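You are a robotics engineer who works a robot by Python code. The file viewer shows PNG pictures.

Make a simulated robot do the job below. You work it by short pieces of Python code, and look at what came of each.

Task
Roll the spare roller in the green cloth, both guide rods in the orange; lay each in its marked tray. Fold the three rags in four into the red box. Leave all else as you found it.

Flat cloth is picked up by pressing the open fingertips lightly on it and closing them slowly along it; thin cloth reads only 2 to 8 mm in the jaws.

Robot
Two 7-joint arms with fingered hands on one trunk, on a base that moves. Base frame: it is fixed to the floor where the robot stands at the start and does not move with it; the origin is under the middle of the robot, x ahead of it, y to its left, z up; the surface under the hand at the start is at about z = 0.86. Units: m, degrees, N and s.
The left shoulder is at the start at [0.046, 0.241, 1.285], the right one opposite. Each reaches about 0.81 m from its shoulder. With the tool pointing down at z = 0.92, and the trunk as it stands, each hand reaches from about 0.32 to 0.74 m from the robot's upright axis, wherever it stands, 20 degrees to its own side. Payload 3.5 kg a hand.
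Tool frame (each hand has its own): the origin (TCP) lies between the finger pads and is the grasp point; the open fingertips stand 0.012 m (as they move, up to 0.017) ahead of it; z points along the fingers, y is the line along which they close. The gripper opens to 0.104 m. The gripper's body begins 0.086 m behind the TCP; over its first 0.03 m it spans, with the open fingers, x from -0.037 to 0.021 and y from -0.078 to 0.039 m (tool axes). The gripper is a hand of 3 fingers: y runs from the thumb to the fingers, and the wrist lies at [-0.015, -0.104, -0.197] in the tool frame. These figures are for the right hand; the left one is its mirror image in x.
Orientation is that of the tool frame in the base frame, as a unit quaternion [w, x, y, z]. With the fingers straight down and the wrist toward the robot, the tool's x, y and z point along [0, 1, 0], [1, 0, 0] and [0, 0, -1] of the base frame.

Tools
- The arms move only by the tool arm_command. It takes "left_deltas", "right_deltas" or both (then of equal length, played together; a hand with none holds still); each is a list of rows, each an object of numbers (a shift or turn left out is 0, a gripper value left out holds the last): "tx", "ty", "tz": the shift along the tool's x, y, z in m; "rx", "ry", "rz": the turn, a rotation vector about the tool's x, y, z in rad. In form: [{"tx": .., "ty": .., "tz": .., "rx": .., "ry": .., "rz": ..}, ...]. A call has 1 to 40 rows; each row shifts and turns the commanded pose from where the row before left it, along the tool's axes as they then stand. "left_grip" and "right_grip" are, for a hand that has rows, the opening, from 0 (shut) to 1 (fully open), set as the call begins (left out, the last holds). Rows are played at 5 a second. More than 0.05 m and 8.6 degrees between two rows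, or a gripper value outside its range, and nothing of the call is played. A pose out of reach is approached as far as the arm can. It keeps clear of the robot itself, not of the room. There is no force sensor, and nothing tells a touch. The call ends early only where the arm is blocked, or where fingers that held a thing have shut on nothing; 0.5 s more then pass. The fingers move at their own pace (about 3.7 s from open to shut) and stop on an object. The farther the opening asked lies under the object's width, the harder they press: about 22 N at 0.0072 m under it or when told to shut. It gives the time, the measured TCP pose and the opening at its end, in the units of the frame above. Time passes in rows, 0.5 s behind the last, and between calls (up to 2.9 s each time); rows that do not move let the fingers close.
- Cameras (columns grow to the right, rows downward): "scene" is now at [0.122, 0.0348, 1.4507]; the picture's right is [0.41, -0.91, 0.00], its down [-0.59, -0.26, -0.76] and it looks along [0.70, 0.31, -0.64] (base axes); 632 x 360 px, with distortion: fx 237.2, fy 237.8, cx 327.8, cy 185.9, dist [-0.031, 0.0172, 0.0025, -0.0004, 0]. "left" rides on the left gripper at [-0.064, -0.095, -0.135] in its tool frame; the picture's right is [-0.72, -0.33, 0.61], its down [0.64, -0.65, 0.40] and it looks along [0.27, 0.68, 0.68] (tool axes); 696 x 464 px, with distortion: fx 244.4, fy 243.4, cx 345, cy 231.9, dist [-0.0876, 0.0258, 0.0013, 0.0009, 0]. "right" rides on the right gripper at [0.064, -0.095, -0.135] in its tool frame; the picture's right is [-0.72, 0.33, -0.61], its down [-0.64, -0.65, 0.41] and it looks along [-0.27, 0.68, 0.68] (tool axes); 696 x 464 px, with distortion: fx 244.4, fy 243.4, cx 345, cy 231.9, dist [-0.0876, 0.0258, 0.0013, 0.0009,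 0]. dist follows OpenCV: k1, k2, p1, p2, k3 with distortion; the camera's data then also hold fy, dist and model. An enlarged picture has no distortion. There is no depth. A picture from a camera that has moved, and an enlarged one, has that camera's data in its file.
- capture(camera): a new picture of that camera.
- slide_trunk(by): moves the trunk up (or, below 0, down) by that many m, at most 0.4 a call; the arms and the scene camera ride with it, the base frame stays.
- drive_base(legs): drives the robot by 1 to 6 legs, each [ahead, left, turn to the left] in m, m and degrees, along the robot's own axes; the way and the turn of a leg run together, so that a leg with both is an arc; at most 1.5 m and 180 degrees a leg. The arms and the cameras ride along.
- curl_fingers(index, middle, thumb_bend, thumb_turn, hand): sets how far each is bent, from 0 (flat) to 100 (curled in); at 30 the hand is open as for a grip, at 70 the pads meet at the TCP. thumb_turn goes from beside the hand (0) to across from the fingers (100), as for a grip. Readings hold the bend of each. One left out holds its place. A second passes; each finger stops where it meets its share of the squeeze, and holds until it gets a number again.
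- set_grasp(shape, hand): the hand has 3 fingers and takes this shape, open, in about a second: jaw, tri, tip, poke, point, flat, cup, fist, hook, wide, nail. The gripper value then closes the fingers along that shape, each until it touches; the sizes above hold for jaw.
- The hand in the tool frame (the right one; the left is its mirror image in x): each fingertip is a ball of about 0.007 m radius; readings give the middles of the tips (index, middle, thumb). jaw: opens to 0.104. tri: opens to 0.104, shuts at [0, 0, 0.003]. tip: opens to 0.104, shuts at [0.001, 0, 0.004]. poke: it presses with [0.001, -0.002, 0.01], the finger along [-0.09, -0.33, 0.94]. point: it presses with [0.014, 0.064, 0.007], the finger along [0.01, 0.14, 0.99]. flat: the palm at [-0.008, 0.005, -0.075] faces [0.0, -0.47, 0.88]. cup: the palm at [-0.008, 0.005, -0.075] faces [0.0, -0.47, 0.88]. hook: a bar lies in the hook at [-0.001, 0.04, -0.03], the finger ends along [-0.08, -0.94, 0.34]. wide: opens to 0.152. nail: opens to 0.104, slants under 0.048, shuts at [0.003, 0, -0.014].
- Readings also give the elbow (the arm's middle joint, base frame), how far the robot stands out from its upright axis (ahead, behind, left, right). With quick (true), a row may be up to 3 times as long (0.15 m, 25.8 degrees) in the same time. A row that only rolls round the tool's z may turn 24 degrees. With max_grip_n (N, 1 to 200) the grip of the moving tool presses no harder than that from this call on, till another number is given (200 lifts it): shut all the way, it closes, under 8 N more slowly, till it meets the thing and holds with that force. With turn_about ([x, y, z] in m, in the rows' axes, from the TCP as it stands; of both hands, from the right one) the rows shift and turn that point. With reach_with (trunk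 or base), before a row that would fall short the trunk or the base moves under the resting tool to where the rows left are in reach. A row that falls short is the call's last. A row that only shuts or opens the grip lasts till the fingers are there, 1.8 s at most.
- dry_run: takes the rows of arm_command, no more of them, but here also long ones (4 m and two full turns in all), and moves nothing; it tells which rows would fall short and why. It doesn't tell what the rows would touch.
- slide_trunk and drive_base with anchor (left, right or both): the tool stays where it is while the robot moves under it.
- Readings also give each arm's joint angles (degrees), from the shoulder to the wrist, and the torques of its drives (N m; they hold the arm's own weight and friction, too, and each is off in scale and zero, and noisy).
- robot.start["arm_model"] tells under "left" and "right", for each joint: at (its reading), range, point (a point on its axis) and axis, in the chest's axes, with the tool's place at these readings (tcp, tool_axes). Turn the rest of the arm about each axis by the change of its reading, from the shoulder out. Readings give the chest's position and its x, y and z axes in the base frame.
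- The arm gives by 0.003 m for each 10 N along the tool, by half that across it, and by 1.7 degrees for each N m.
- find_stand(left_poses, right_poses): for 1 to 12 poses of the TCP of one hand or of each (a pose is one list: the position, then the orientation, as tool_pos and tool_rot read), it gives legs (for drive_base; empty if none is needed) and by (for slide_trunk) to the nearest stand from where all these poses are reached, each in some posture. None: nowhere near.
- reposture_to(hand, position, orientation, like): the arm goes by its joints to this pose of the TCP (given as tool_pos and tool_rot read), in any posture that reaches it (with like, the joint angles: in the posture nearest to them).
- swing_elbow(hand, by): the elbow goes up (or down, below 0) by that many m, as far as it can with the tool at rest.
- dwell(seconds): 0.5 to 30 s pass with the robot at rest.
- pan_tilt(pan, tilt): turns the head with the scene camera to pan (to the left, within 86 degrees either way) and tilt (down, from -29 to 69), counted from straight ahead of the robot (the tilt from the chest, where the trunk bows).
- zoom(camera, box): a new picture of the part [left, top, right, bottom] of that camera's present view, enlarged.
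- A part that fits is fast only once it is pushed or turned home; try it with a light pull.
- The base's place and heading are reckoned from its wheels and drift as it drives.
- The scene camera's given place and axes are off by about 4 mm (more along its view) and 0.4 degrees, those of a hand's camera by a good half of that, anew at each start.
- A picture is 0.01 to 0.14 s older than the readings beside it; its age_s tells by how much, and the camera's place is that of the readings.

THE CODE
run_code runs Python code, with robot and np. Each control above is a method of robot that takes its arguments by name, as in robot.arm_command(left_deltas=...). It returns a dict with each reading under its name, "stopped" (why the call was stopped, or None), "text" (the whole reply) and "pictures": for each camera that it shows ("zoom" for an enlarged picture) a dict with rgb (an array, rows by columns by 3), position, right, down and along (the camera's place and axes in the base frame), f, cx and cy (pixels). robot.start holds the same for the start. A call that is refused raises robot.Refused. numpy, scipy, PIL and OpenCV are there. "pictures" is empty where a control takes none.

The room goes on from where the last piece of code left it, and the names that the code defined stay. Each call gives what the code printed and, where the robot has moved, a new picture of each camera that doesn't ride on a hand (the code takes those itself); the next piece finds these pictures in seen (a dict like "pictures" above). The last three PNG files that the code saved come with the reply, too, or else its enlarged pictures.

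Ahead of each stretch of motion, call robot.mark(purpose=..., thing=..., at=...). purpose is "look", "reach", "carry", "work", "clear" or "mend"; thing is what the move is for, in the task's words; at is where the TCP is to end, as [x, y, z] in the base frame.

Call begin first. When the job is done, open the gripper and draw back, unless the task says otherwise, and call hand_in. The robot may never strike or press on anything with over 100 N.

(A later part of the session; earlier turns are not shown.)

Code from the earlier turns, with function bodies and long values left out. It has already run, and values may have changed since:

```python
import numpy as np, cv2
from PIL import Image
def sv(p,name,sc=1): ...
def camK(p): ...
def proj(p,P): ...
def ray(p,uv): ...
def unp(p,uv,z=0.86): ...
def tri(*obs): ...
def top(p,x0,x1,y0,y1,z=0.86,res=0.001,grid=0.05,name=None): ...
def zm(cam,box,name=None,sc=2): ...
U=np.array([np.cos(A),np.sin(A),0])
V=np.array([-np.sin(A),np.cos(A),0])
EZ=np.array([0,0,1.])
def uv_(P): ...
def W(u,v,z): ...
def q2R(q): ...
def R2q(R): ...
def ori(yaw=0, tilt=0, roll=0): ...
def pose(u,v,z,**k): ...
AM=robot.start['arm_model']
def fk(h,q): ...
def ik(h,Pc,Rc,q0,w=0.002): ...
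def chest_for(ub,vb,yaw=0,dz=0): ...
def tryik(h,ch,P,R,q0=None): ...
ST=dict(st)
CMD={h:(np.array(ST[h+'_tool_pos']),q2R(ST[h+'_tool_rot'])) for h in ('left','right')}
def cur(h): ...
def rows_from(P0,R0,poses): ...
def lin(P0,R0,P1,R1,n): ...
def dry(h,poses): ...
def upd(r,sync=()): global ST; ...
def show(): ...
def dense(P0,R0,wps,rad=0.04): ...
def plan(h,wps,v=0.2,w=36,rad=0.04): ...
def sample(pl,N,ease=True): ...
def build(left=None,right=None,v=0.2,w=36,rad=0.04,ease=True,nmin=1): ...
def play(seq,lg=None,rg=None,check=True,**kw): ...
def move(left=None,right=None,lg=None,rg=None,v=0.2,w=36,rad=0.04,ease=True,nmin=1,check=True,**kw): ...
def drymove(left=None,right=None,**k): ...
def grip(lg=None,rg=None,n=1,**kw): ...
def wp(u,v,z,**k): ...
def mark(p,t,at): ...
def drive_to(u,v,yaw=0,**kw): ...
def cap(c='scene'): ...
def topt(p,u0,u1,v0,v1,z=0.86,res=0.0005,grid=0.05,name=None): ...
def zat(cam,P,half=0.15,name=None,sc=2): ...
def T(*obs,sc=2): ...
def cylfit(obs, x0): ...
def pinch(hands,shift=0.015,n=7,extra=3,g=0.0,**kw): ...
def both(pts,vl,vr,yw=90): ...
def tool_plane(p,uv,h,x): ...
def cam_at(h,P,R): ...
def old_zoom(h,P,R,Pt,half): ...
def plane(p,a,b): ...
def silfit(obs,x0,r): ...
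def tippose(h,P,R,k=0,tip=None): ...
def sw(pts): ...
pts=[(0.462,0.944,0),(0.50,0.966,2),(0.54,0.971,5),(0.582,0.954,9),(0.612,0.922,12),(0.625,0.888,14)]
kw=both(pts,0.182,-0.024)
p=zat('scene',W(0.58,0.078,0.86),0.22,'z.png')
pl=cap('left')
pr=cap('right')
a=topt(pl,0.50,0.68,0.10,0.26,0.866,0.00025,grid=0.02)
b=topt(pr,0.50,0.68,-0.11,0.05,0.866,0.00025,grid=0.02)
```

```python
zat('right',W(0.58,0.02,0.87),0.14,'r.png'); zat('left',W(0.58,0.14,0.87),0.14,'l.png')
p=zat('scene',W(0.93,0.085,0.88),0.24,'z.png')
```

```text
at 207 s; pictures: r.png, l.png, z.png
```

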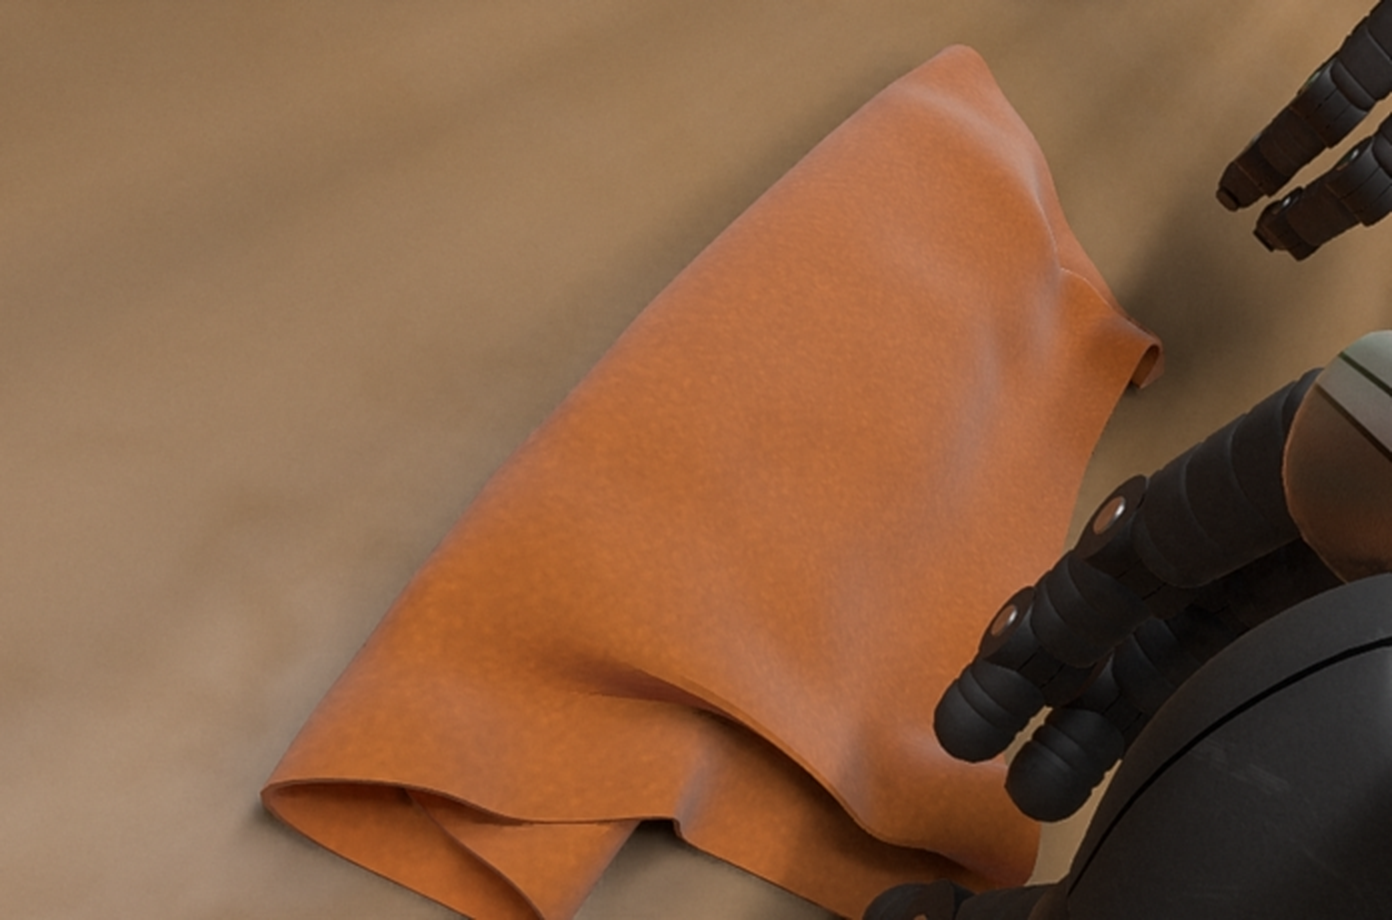

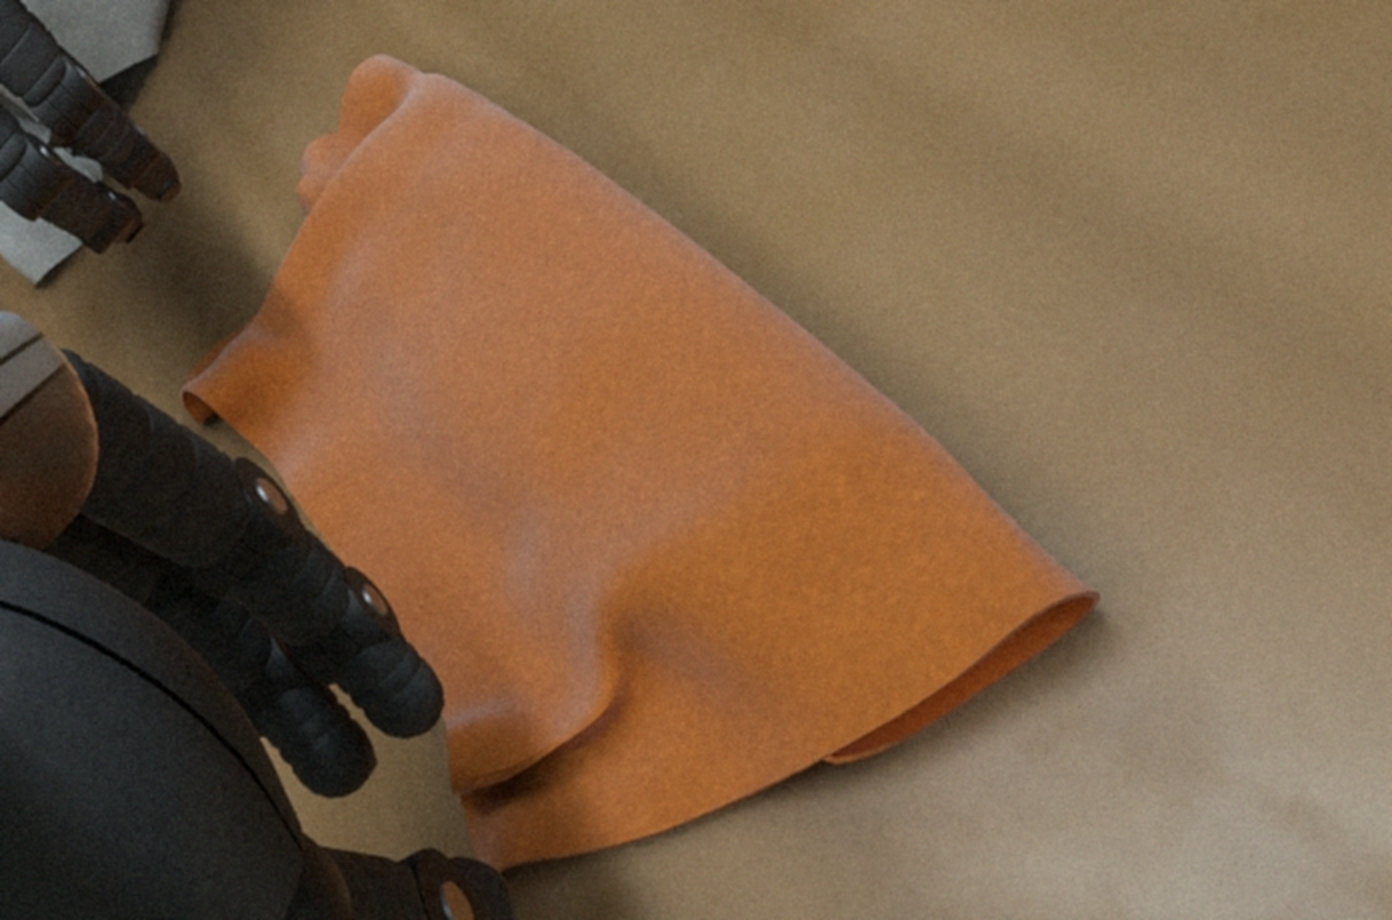

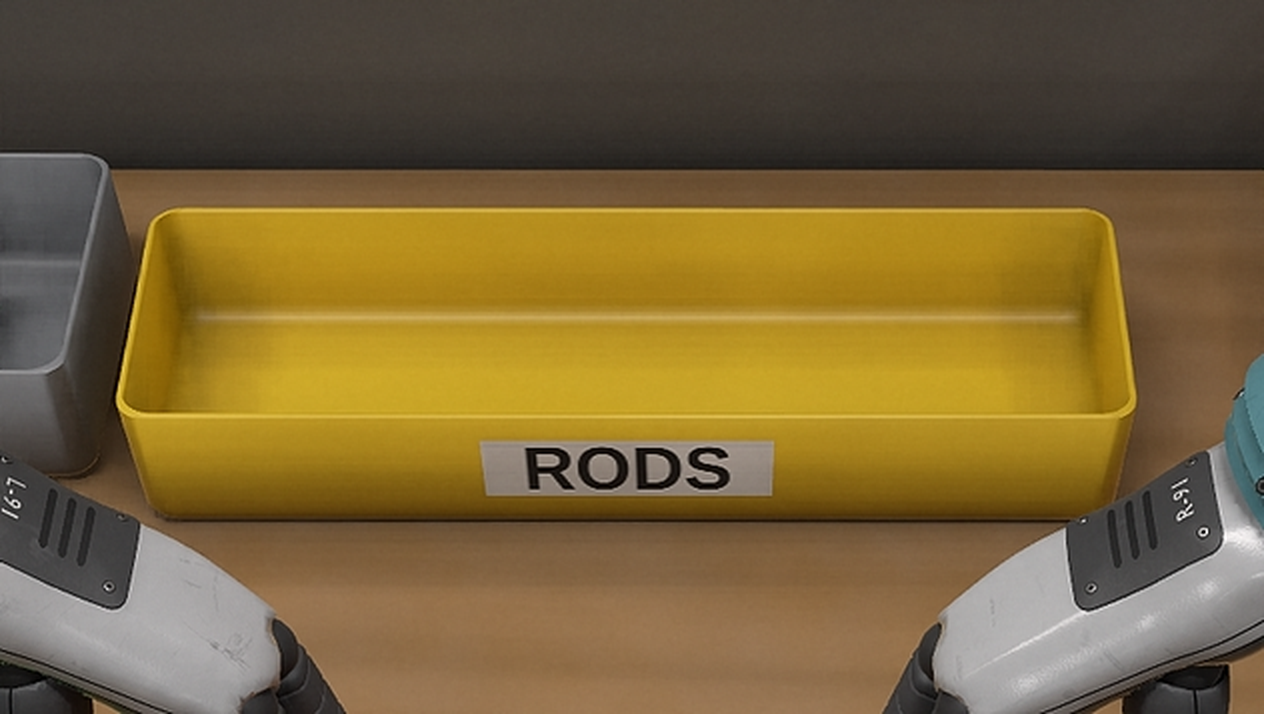

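```python
topt(p,0.84,1.03,-0.14,0.32,0.907,0.0004,name='top.png',grid=0.02)
```

```text
at 207 s; pictures: top.png
```

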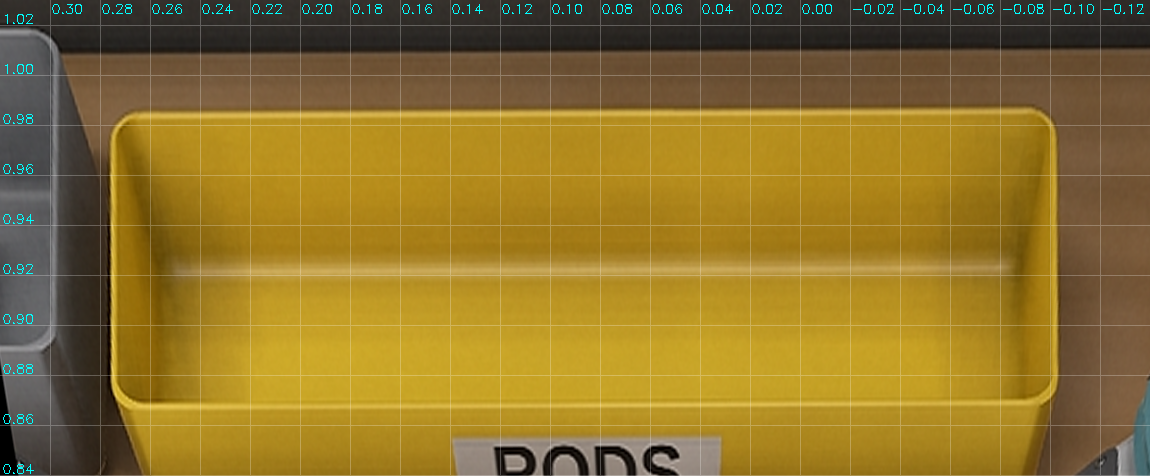

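```python
for ub in (0.19,0.20):
  for dz in (0,-0.08,-0.15):
    for tl in (0,10,20,25):
        ch=chest_for(ub,0.085,0,dz)
        a=tryik('left',ch,*wp(0.935,0.178,0.885,tilt=tl),q0=[50,10,-10,40,0,0,0])
        b=tryik('left',ch,*wp(0.935,0.178,0.94,tilt=tl),q0=[50,10,-10,40,0,0,0])
        print(ub,dz,tl,a,b[1])
print(robot.find_stand(left_poses=[list(W(0.935,0.178,0.885))+list(np.roll(ori(tilt=10).as_quat(),1))],right_poses=[list(W(0.935,-0.007,0.885))+list(np.roll(ori(tilt=10).as_quat(),1))])['text'])
# hand outline in tool plane
p=zat('scene',CMD['left'][0]+EZ*0.04,0.12,'z.png')
P,R=cur('left')
ys=np.arange(-0.10,0.08,0.0003); zs=np.arange(-0.10,0.03,0.0003)
Y,Z=np.meshgrid(ys,zs)
Q=P+R.apply(np.c_[np.full(Y.size,-0.003),Y.ravel(),Z.ravel()])
uv=proj(p,Q).astype(np.float32).reshape(Y.shape+(2,))
im=cv2.remap(np.ascontiguousarray(p['rgb']).astype(np.uint8),uv[...,0],uv[...,1],cv2.INTER_CUBIC)
for g in np.arange(-0.10,0.08,0.02):
    x=int((g+0.10)/0.0003); cv2.line(im,(x,0),(x,im.shape[0]),(255,255,255),1); cv2.putText(im,'%.2f'%g,(x+1,12),0,0.4,(0,255,255),1)
for g in np.arange(-0.10,0.03,0.02):
    y=int((g+0.10)/0.0003); cv2.line(im,(0,y),(im.shape[1],y),(255,255,255),1); cv2.putText(im,'%.2f'%g,(1,y-2),0,0.4,(0,255,255),1)
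Image.fromarray(im).resize((im.shape[1]*2,im.shape[0]*2)).save('hand.png')
print({k:v for k,v in ST.items() if 'stand' in k or 'out' in k})
```

```text
0.19 0 0 (array([ 68., -10., -17.,  11.,  -4., -33.,  23.]), np.float64(0.0484), array([0.51, 0.26, 1.18])) 0.0345
0.19 0 10 (array([ 66., -10., -18.,  11., -13., -25.,  31.]), np.float64(0.032), array([0.51, 0.26, 1.17])) 0.0157
0.19 0 20 (array([ 63., -11., -20.,  11., -31., -18.,  50.]), np.float64(0.0199), array([0.5 , 0.26, 1.16])) 0.0005
0.19 0 25 (array([ 62., -10., -25.,  12., -45., -15.,  69.]), np.float64(0.0161), array([0.5 , 0.26, 1.15])) 0.0001
0.19 -0.08 0 (array([ 76., -11., -14.,  11.,  -2., -42.,  20.]), np.float64(0.0297), array([0.52, 0.26, 1.14])) 0.0224
0.19 -0.08 10 (array([ 74., -11., -15.,  11.,  -8., -35.,  25.]), np.float64(0.01), array([0.52, 0.26, 1.13])) 0.001
0.19 -0.08 20 (array([ 62., -11., -11.,  30., -19., -34.,  27.]), np.float64(0.0001), array([0.5 , 0.26, 1.07])) 0.0
0.19 -0.08 25 (array([ 57., -12.,  -7.,  37., -25., -31.,  28.]), np.float64(0.0001), array([0.49, 0.26, 1.05])) 0.0
0.19 -0.15 0 (array([ 83., -11., -12.,  11.,  -1., -50.,  17.]), np.float64(0.0211), array([0.53, 0.26, 1.1 ])) 0.0189
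0.19 -0.15 10 (array([ 78., -11., -12.,  18.,  -6., -47.,  20.]), np.float64(0.0001), array([0.53, 0.26, 1.08])) 0.0
0.19 -0.15 20 (array([ 62., -11., -10.,  44., -14., -48.,  20.]), np.float64(0.0), array([0.5 , 0.26, 1.  ])) 0.0
0.19 -0.15 25 (array([ 57., -11.,  -9.,  50., -18., -44.,  20.]), np.float64(0.0), array([0.49, 0.26, 0.98])) 0.0
0.2 0 0 (array([ 68., -10., -16.,  11.,  -4., -34.,  23.]), np.float64(0.0407), array([0.52, 0.26, 1.18])) 0.027
0.2 0 10 (array([ 66., -11., -17.,  11., -13., -26.,  31.]), np.float64(0.024), array([0.52, 0.26, 1.17])) 0.0078
0.2 0 20 (array([ 63., -11., -20.,  12., -31., -18.,  50.]), np.float64(0.0116), array([0.51, 0.26, 1.16])) 0.0001
0.2 0 25 (array([ 61., -10., -25.,  12., -45., -16.,  69.]), np.float64(0.0077), array([0.51, 0.26, 1.15])) 0.0001
0.2 -0.08 0 (array([ 76., -11., -13.,  11.,  -2., -44.,  19.]), np.float64(0.0223), array([0.53, 0.26, 1.14])) 0.0151
0.2 -0.08 10 (array([ 74., -12., -14.,  12.,  -8., -37.,  24.]), np.float64(0.0022), array([0.53, 0.26, 1.13])) 0.0
0.2 -0.08 20 (array([ 57., -11.,  -9.,  39., -19., -38.,  24.]), np.float64(0.0), array([0.5 , 0.26, 1.05])) 0.0
0.2 -0.08 25 (array([ 53., -12.,  -6.,  44., -24., -34.,  24.]), np.float64(0.0), array([0.49, 0.26, 1.03])) 0.0
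0.2 -0.15 0 (array([ 83., -12., -12.,  11.,  -1., -52.,  17.]), np.float64(0.0138), array([0.54, 0.26, 1.11])) 0.0118
0.2 -0.15 10 (array([ 70., -11., -11.,  33.,  -8., -55.,  19.]), np.float64(0.0), array([0.53, 0.26, 1.04])) 0.0
0.2 -0.15 20 (array([ 59., -11., -10.,  51., -14., -51.,  19.]), np.float64(0.0), array([0.5 , 0.26, 0.99])) 0.0
0.2 -0.15 25 (array([ 54., -12.,  -8.,  55., -18., -47.,  19.]), np.float64(0.0), array([0.49, 0.26, 0.97])) 0.0
legs: [[0.15, 0.0, 0.0]]
by: 0.0
{'stands out': [0.57, 0.24, 0.44, 0.44], "left joints allow a turn about the tool's z of": [60.0, -170.0], "right joints allow a turn about the tool's z of": [210.0, -50.0]}
at 207 s; pictures: scene, z.png, hand.png
```

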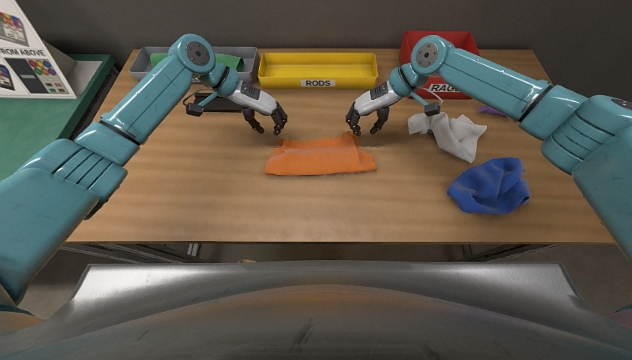

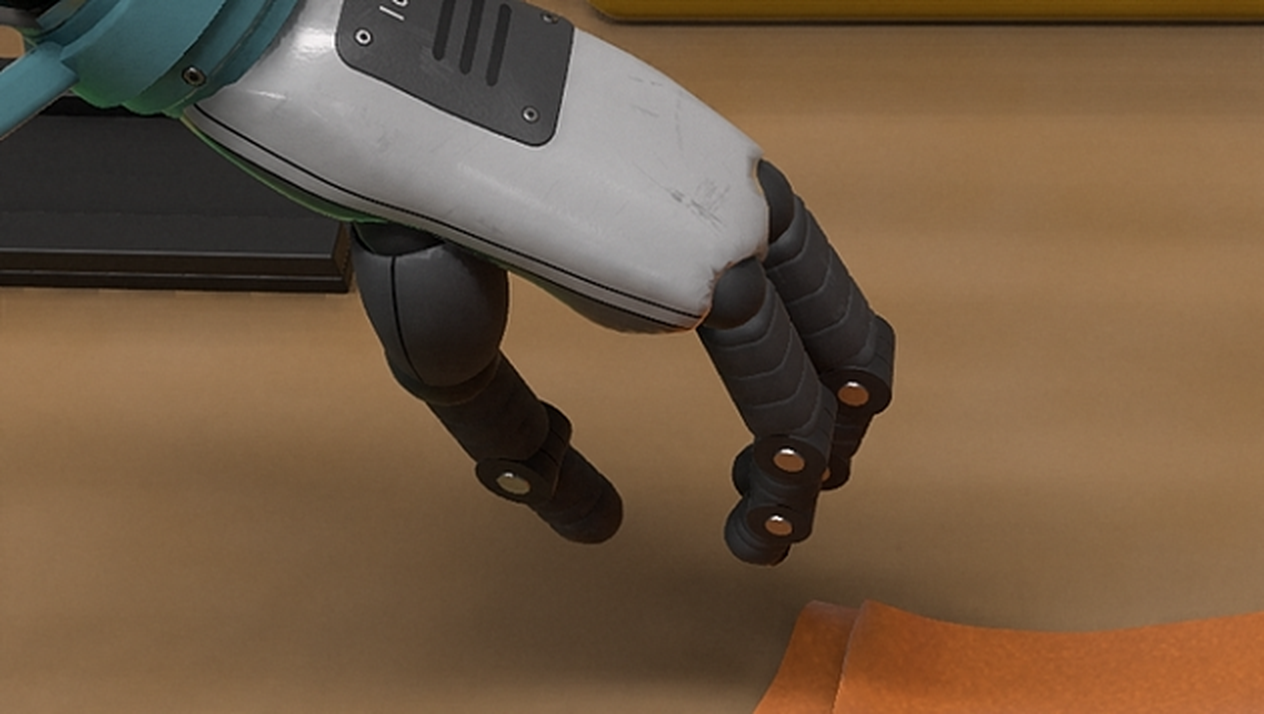

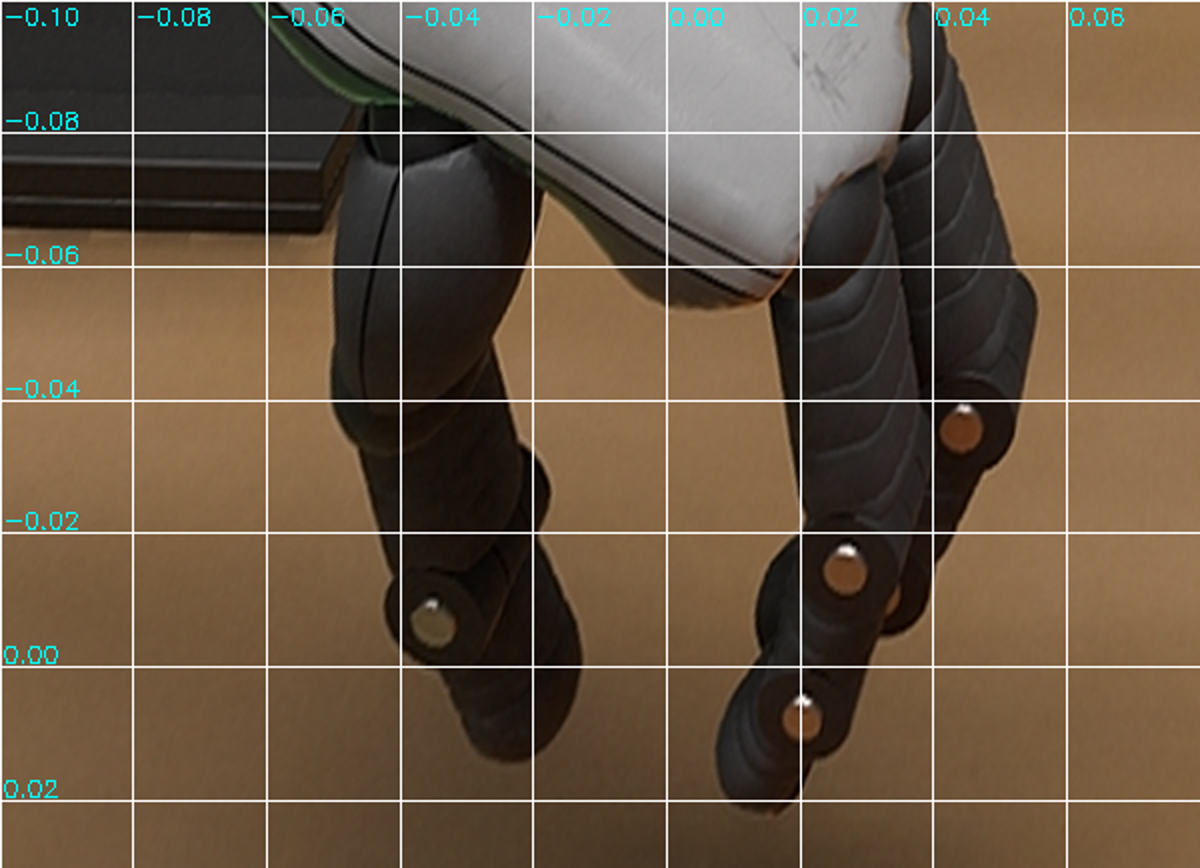

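```python
pl=cap('left'); sv(pl,'left.png',2); pr=cap('right'); sv(pr,'right.png',2)
print(robot.start['text'][:3000])
```

```text
time_s: 0.0
left_tool_pos: [0.4757, 0.3359, 1.0451]
left_tool_rot: [0.001, 0.706, 0.708, -0.001]
left_opening: 0.1037
left_shape: jaw
left_bend: [30.0, 30.0, 30.0, 97.0]
left_fingertips: [[-0.0061, 0.0576, 0.0037], [0.0114, 0.0596, 0.0032], [0.0007, -0.0587, 0.002]]
left_joint angles: [25.9, 40.2, -3.8, 118.5, 37.4, -94.9, 20.8]
left_joint torques: [7.7, 5.77, 3.06, 2.99, -0.11, 0.54, 0.07]
left_elbow: [0.158, 0.434, 1.081]
right_tool_pos: [0.5649, -0.049, 1.0245]
right_tool_rot: [0.0, 0.707, 0.707, -0.001]
right_opening: 0.1037
right_shape: jaw
right_bend: [30.0, 30.0, 30.0, 97.0]
right_fingertips: [[0.0054, 0.0577, 0.0028], [-0.0119, 0.0586, 0.0041], [0.0005, -0.0594, 0.002]]
right_joint angles: [65.9, 14.9, -62.7, 88.7, 28.7, -88.1, 58.5]
right_joint torques: [17.61, -0.28, 5.32, 4.34, -0.22, 0.6, 0.17]
right_elbow: [0.315, -0.293, 1.156]
trunk travel left (down, up): [-0.381, 0.374]
robot x, y, heading: [0.0002, 0.0006, -0.3]
stands out: [0.64, 0.24, 0.51, 0.36]
chest position: [0.026, -0.0, 1.2864]
chest axes: [[0.9974, 0.0, -0.0721], [0.0, 1.0, 0.0], [0.0721, 0.0, 0.9974]]
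head pan, tilt: [24.0, 40.1]
at 207 s; pictures: left.png, right.png
```

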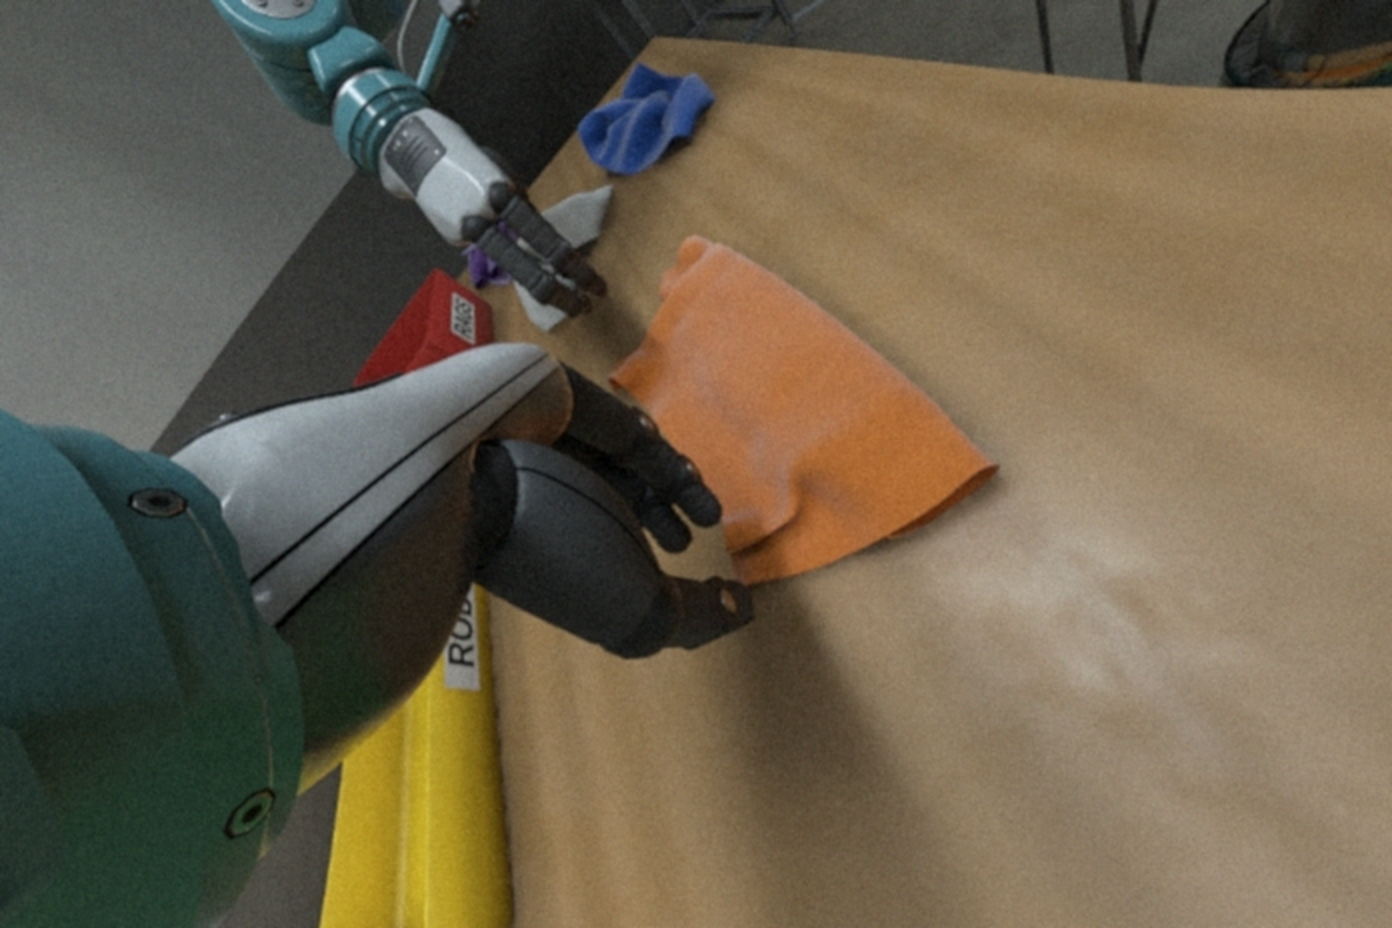

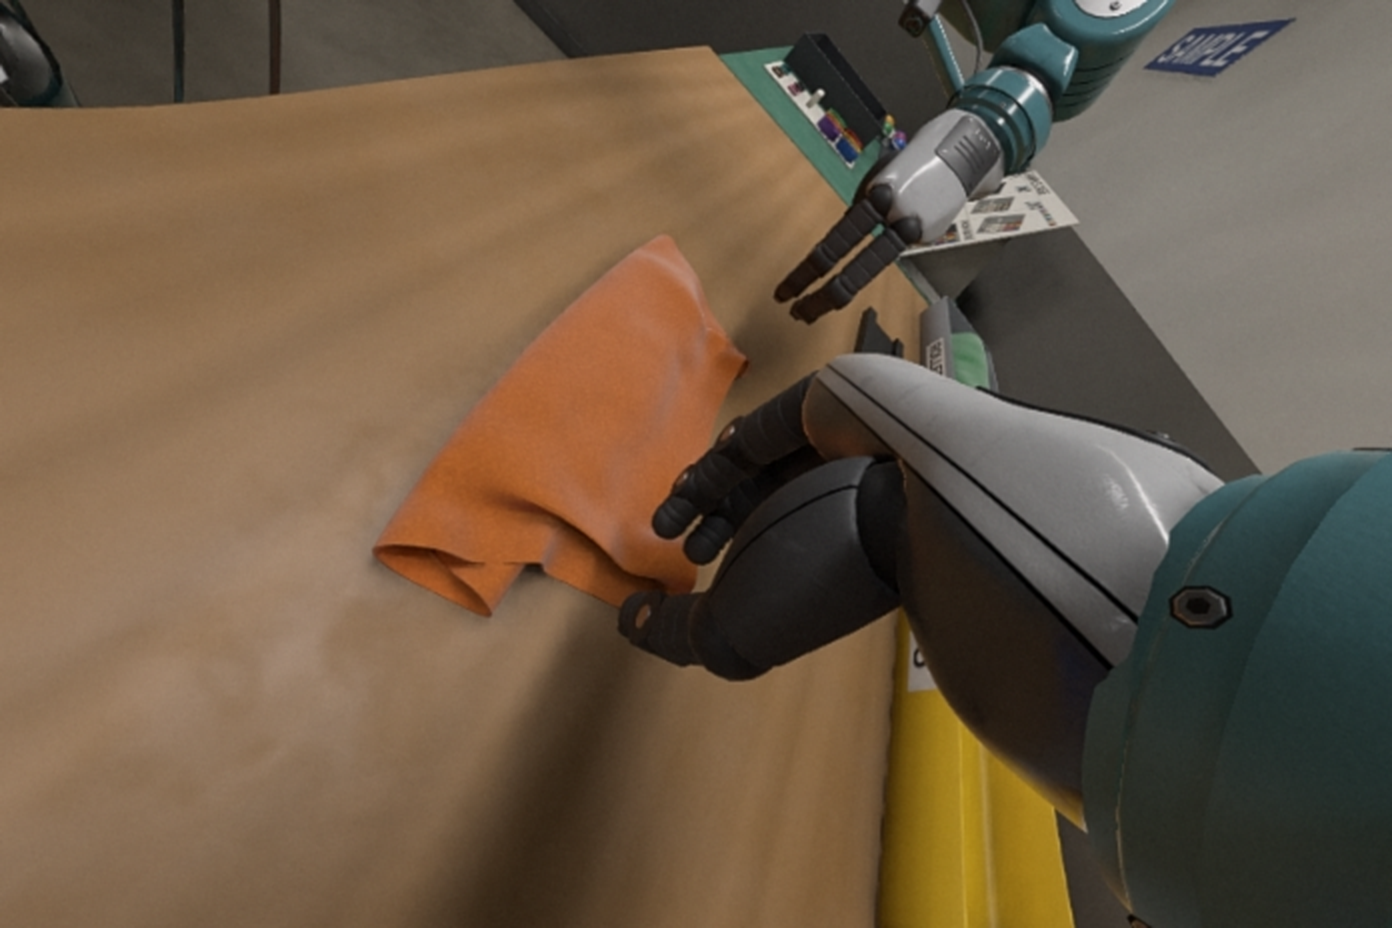

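```python
print([ (np.round(r,0).tolist()) for r in AM['left']['range']])
for ub,dz in ((0.19,-0.12),(0.195,-0.10),(0.195,-0.12),(0.195,-0.14)):
    ch=chest_for(ub,0.078,0,dz); q=[20,40,-20,120,30,-80,20]
    print(ub,dz)
    for (u,z,tl) in ((0.572,0.92,0),(0.572,0.87,0),(0.70,0.89,5),(0.80,0.94,10),(0.90,0.945,12),(0.935,0.90,12),(0.935,0.878,12),(0.935,0.878,15)):
        a=tryik('left',ch,*wp(u,0.172,z,tilt=tl),q0=q); q=a[0]; print('  ',u,z,tl,a)
```

```text
[[-66.0, 170.0], [-23.0, 147.0], [-147.0, 147.0], [2.0, 144.0], [-164.0, 164.0], [-115.0, 115.0], [-172.0, 172.0]]
0.19 -0.12
   0.572 0.92 0 (array([  56.,   29.,  -64.,  136.,   28., -113.,   77.]), np.float64(0.0002), array([0.46, 0.44, 1.  ]))
   0.572 0.87 0 (array([  51.,   32.,  -70.,  133.,   21., -105.,   77.]), np.float64(0.0), array([0.44, 0.45, 0.99]))
   0.7 0.89 5 (array([ 59.,  28., -66., 111.,  24., -90.,  67.]), np.float64(0.0), array([0.47, 0.44, 1.02]))
   0.8 0.94 10 (array([ 69.,  22., -63.,  91.,  26., -80.,  58.]), np.float64(0.0), array([0.5 , 0.41, 1.05]))
   0.9 0.945 12 (array([ 76.,  10., -63.,  56.,  29., -62.,  46.]), np.float64(0.0), array([0.53, 0.34, 1.09]))
   0.935 0.9 12 (array([ 79.,  -2., -62.,  25.,  32., -44.,  36.]), np.float64(0.0001), array([0.53, 0.28, 1.1 ]))
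   0.935 0.878 12 (array([ 79.,  -7., -62.,  15.,  33., -38.,  33.]), np.float64(0.0001), array([0.53, 0.26, 1.1 ]))
   0.935 0.878 15 (array([ 75.,  -1., -64.,  29.,  26., -41.,  43.]), np.float64(0.0), array([0.53, 0.29, 1.08]))
0.195 -0.1
   0.572 0.92 0 (array([  48.,   28.,  -61.,  136.,   21., -113.,   72.]), np.float64(0.0002), array([0.44, 0.44, 0.99]))
   0.572 0.87 0 (array([  43.,   31.,  -66.,  132.,   14., -104.,   73.]), np.float64(0.0), array([0.42, 0.45, 0.98]))
   0.7 0.89 5 (array([ 53.,  27., -62., 111.,  18., -90.,  63.]), np.float64(0.0), array([0.46, 0.43, 1.01]))
   0.8 0.94 10 (array([ 63.,  21., -59.,  91.,  21., -80.,  55.]), np.float64(0.0), array([0.5 , 0.4 , 1.05]))
   0.9 0.945 12 (array([ 72.,   9., -58.,  57.,  24., -62.,  45.]), np.float64(0.0), array([0.53, 0.34, 1.09]))
   0.935 0.9 12 (array([ 75.,  -2., -58.,  27.,  26., -44.,  37.]), np.float64(0.0001), array([0.53, 0.28, 1.1 ]))
   0.935 0.878 12 (array([ 76.,  -6., -58.,  17.,  27., -37.,  35.]), np.float64(0.0001), array([0.53, 0.26, 1.11]))
   0.935 0.878 15 (array([ 72.,  -1., -60.,  29.,  21., -40.,  43.]), np.float64(0.0), array([0.53, 0.29, 1.09]))
0.195 -0.12
   0.572 0.92 0 (array([  57.,   30.,  -66.,  137.,   29., -113.,   79.]), np.float64(0.0002), array([0.47, 0.45, 1.01]))
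   0.572 0.87 0 (array([  52.,   32.,  -72.,  134.,   21., -106.,   79.]), np.float64(0.0), array([0.45, 0.46, 0.99]))
   0.7 0.89 5 (array([ 60.,  29., -67., 112.,  24., -90.,  68.]), np.float64(0.0), array([0.48, 0.44, 1.02]))
   0.8 0.94 10 (array([ 69.,  23., -64.,  92.,  26., -80.,  59.]), np.float64(0.0), array([0.51, 0.41, 1.05]))
   0.9 0.945 12 (array([ 76.,  11., -63.,  58.,  29., -63.,  47.]), np.float64(0.0), array([0.53, 0.35, 1.08]))
   0.935 0.9 12 (array([ 78.,   0., -63.,  31.,  30., -47.,  39.]), np.float64(0.0001), array([0.53, 0.29, 1.09]))
   0.935 0.878 12 (array([ 76.,  -2., -63.,  26.,  30., -43.,  39.]), np.float64(0.0), array([0.53, 0.28, 1.09]))
   0.935 0.878 15 (array([ 74.,   1., -64.,  34.,  25., -44.,  45.]), np.float64(0.0), array([0.53, 0.3 , 1.07]))
0.195 -0.14
   0.572 0.92 0 (array([  65.,   31.,  -68.,  138.,   36., -113.,   84.]), np.float64(0.0002), array([0.48, 0.45, 1.02]))
   0.572 0.87 0 (array([  60.,   33.,  -75.,  136.,   27., -106.,   84.]), np.float64(0.0), array([0.47, 0.46, 1.  ]))
   0.7 0.89 5 (array([ 67.,  30., -71., 113.,  29., -90.,  72.]), np.float64(0.0), array([0.49, 0.45, 1.03]))
   0.8 0.94 10 (array([ 75.,  24., -69.,  93.,  31., -80.,  62.]), np.float64(0.0), array([0.51, 0.42, 1.06]))
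   0.9 0.945 12 (array([ 81.,  12., -68.,  59.,  34., -63.,  49.]), np.float64(0.0), array([0.54, 0.36, 1.08]))
   0.935 0.9 12 (array([ 80.,   2., -68.,  35.,  35., -49.,  41.]), np.float64(0.0001), array([0.54, 0.3 , 1.08]))
   0.935 0.878 12 (array([ 79.,   1., -68.,  31.,  34., -46.,  41.]), np.float64(0.0), array([0.53, 0.29, 1.07]))
   0.935 0.878 15 (array([ 77.,   4., -69.,  38.,  29., -46.,  47.]), np.float64(0.0), array([0.53, 0.31, 1.06]))
at 207 s; pictures: none, as the robot has not moved
```

```python
mark('reach','guide rods in the orange cloth',W(0.569,0.1665,0.873))
upd(robot.slide_trunk(by=-0.12,anchor='both'),sync=('left','right'))
show(); print(ST['chest position'],ST['chest axes'],ST['stands out'])
p=cap('scene'); sv(p,'scene.png',2)
```

```text
left uvz [0.6422 0.2057 0.9312] cmd-meas [0. 0. 0.] dang 0.0 open 0.0214 jaw q [64, 35, -42, 92, 88, -89, -47] elb [0.43 0.45 1.03]
right uvz [ 0.6423 -0.0471  0.9307] cmd-meas [0. 0. 0.] dang 0.0 open 0.0226 jaw q [82, 38, -72, 92, 100, -69, -42] elb [ 0.46 -0.35  1.1 ]
base [0.1359 0.048 ] -8.6 chest z 1.1675 t 209.2
[0.1989, 0.0202, 1.1675] [[0.976, -0.1474, -0.1604], [0.1493, 0.9888, 0.0], [0.1586, -0.0239, 0.987]] [0.57, 0.24, 0.48, 0.48]
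at 209 s; pictures: scene, scene.png
```

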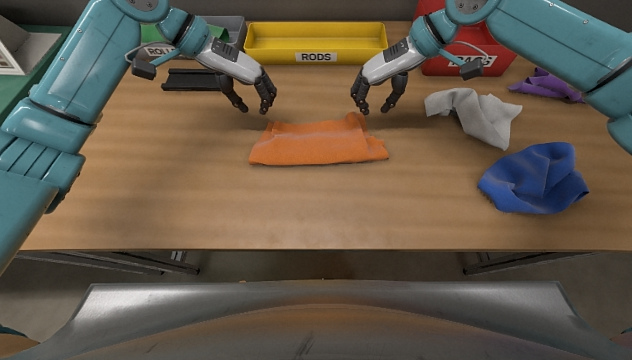

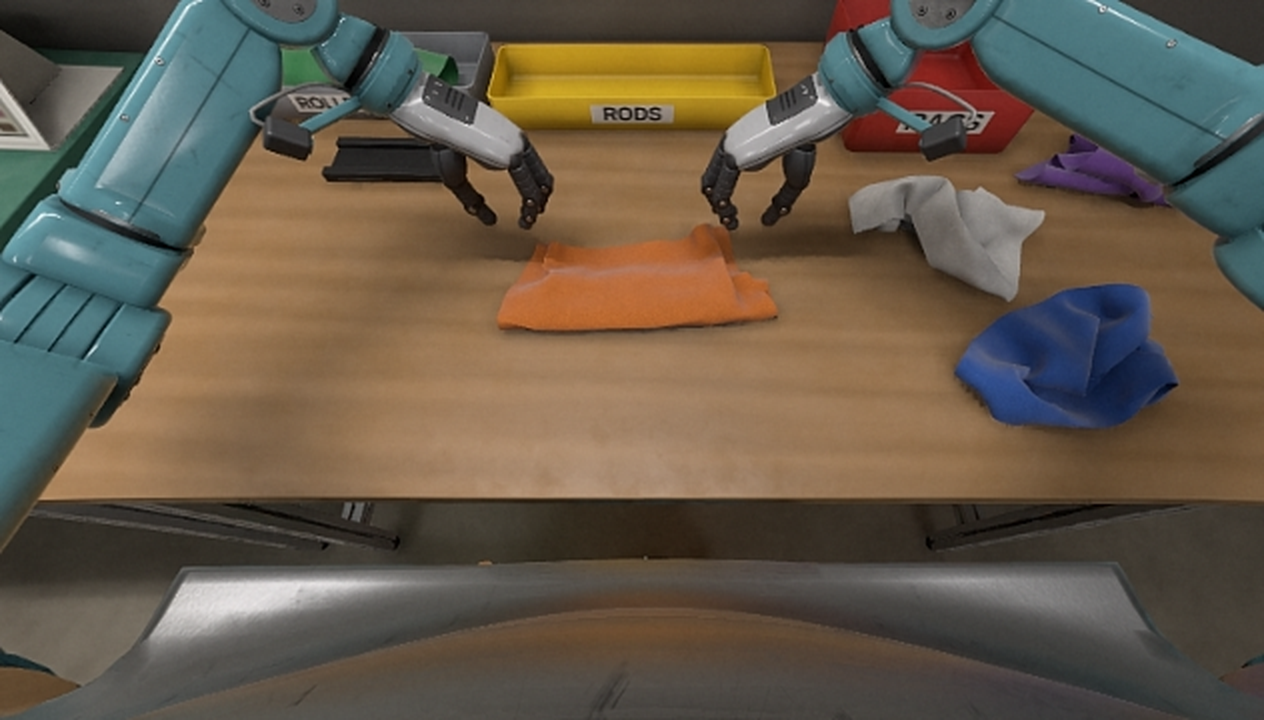

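```python
print(uv_(unp(p,[[316,281]],0.86)[0]) , uv_(p['position']))
def chest_now(du=0,dv=0):
    return np.array(ST['chest position'])+du*U+dv*V, np.array(ST['chest axes']).T
for du in (0.0,0.02,0.03,0.04):
    ch=chest_now(du,0.028); q=[20,40,-20,120,30,-80,20]
    print(du)
    for (u,z,tl) in ((0.572,0.91,0),(0.572,0.87,0),(0.935,0.90,12),(0.935,0.878,8),(0.935,0.878,12),(0.935,0.878,15)):
        a=tryik('left',ch,*wp(u,0.172,z,tilt=tl),q0=q); q=a[0]; print('  ',u,z,tl,a)
```

```text
[0.3138 0.0721 0.86  ] [0.2824 0.0516 1.2984]
0.0
   0.572 0.91 0 (array([  50.,   23.,  -53.,  131.,   19., -113.,   62.]), np.float64(0.0001), array([0.41, 0.42, 0.96]))
   0.572 0.87 0 (array([  46.,   25.,  -56.,  129.,   14., -106.,   63.]), np.float64(0.0), array([0.39, 0.43, 0.95]))
   0.935 0.9 12 (array([ 86.,  -9., -50.,  12.,  24., -36.,  29.]), np.float64(0.0161), array([0.5 , 0.25, 1.11]))
   0.935 0.878 8 (array([ 84.,  -9., -50.,  11.,  26., -36.,  28.]), np.float64(0.0271), array([0.5 , 0.26, 1.11]))
   0.935 0.878 12 (array([ 84.,  -9., -52.,  11.,  24., -34.,  31.]), np.float64(0.0195), array([0.5 , 0.25, 1.1 ]))
   0.935 0.878 15 (array([ 83.,  -9., -54.,  11.,  22., -31.,  34.]), np.float64(0.0142), array([0.5 , 0.25, 1.1 ]))
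0.02
   0.572 0.91 0 (array([  56.,   27.,  -61.,  135.,   24., -113.,   72.]), np.float64(0.0002), array([0.44, 0.44, 0.98]))
   0.572 0.87 0 (array([  52.,   29.,  -65.,  132.,   18., -106.,   73.]), np.float64(0.0), array([0.43, 0.45, 0.97]))
   0.935 0.9 12 (array([ 85.,  -7., -57.,  17.,  30., -41.,  32.]), np.float64(0.0011), array([0.52, 0.26, 1.11]))
   0.935 0.878 8 (array([ 85.,  -9., -56.,  11.,  32., -39.,  28.]), np.float64(0.0115), array([0.52, 0.25, 1.11]))
   0.935 0.878 12 (array([ 84.,  -9., -57.,  11.,  30., -36.,  31.]), np.float64(0.0037), array([0.52, 0.25, 1.1 ]))
   0.935 0.878 15 (array([ 81.,  -5., -59.,  21.,  25., -38.,  38.]), np.float64(0.0001), array([0.52, 0.27, 1.09]))
0.03
   0.572 0.91 0 (array([  59.,   29.,  -65.,  137.,   26., -113.,   77.]), np.float64(0.0002), array([0.46, 0.44, 0.99]))
   0.572 0.87 0 (array([  55.,   31.,  -70.,  134.,   20., -107.,   77.]), np.float64(0.0), array([0.44, 0.45, 0.98]))
   0.935 0.9 12 (array([ 83.,  -0., -63.,  32.,  30., -47.,  40.]), np.float64(0.0003), array([0.53, 0.3 , 1.09]))
   0.935 0.878 8 (array([ 85.,  -9., -60.,  12.,  36., -40.,  29.]), np.float64(0.0039), array([0.53, 0.25, 1.11]))
   0.935 0.878 12 (array([ 81.,  -2., -63.,  26.,  29., -43.,  38.]), np.float64(0.0001), array([0.53, 0.28, 1.09]))
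   0.935 0.878 15 (array([ 79.,   1., -64.,  34.,  24., -44.,  45.]), np.float64(0.0), array([0.53, 0.3 , 1.07]))
0.04
   0.572 0.91 0 (array([  62.,   30.,  -69.,  139.,   28., -113.,   81.]), np.float64(0.0002), array([0.48, 0.45, 1.01]))
   0.572 0.87 0 (array([  58.,   32.,  -74.,  136.,   21., -107.,   82.]), np.float64(0.0), array([0.46, 0.46, 0.99]))
   0.935 0.9 12 (array([ 82.,   4., -68.,  41.,  31., -51.,  45.]), np.float64(0.0002), array([0.54, 0.32, 1.08]))
   0.935 0.878 8 (array([ 83.,  -2., -66.,  26.,  36., -47.,  36.]), np.float64(0.0001), array([0.54, 0.28, 1.09]))
   0.935 0.878 12 (array([ 80.,   2., -67.,  37.,  30., -47.,  44.]), np.float64(0.0), array([0.54, 0.31, 1.08]))
   0.935 0.878 15 (array([ 78.,   5., -68.,  42.,  25., -47.,  49.]), np.float64(0.0), array([0.54, 0.32, 1.07]))
at 209 s; pictures: none, as the robot has not moved
```

```python
drive_to(0.171,0.077,0,anchor='both')
show()
kw=dict(left=[wp(0.60,0.19,0.925,yaw=-35),wp(0.569,0.1665,0.900,yaw=0)],right=[wp(0.605,-0.035,0.925,yaw=35),wp(0.579,-0.0135,0.900,yaw=0)])
print(drymove(**kw))
move(**kw,lg=0.07/0.104,rg=0.07/0.104,w=40)
show(); print(ST['left_fingertips'],ST['right_fingertips'])
p=zat('scene',W(0.58,0.078,0.86),0.22,'z.png')
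topt(p,0.48,0.70,-0.12,0.28,0.866,0.0004,name='top.png')
pl=cap('left'); pr=cap('right')
a=topt(pl,0.50,0.68,0.10,0.26,0.866,0.00025,grid=0.02); b=topt(pr,0.50,0.68,-0.11,0.05,0.866,0.00025,grid=0.02)
Image.fromarray(np.hstack([a,b])).save('lr.png')
```

```text
left uvz [0.6417 0.2054 0.9304] cmd-meas [0. 0. 0.] dang 0.0 open 0.0214 jaw q [60, 36, -42, 102, 86, -87, -39] elb [0.46 0.48 1.02]
right uvz [ 0.6419 -0.0477  0.9302] cmd-meas [0. 0. 0.] dang 0.0 open 0.0226 jaw q [80, 45, -71, 102, 101, -68, -40] elb [ 0.47 -0.36  1.1 ]
base [0.1688 0.0802] -8.9 chest z 1.1675 t 211.1
every row is in reach
left fingertips at the last pose, as now bent (base frame): [[0.606, 0.067, 0.896], [0.609, 0.083, 0.896], [0.568, 0.079, 0.897]]
right fingertips at the last pose, as now bent (base frame): [[0.589, -0.101, 0.896], [0.587, -0.118, 0.896], [0.551, -0.101, 0.897]]
left uvz [0.5692 0.1664 0.8997] cmd-meas [-0.0002  0.0001  0.0003] dang 0.3 open 0.0733 jaw q [53, 26, -62, 137, 20, -115, 73] elb [0.45 0.43 0.97]
right uvz [ 0.579  -0.0137  0.8998] cmd-meas [0.     0.0002 0.0002] dang 0.1 open 0.0707 jaw q [71, 33, -79, 136, 32, -105, 89] elb [ 0.49 -0.3   1.04]
base [0.1688 0.0803] -8.9 chest z 1.1675 t 214.4
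[[-0.0058, 0.0416, 0.0038], [0.0117, 0.0415, 0.0038], [0.0, -0.043, 0.0036]] [[0.0058, 0.0421, 0.004], [-0.0107, 0.0417, 0.0045], [-0.0001, -0.0437, 0.0026]]
at 214 s; pictures: scene, z.png, top.png, lr.png
```

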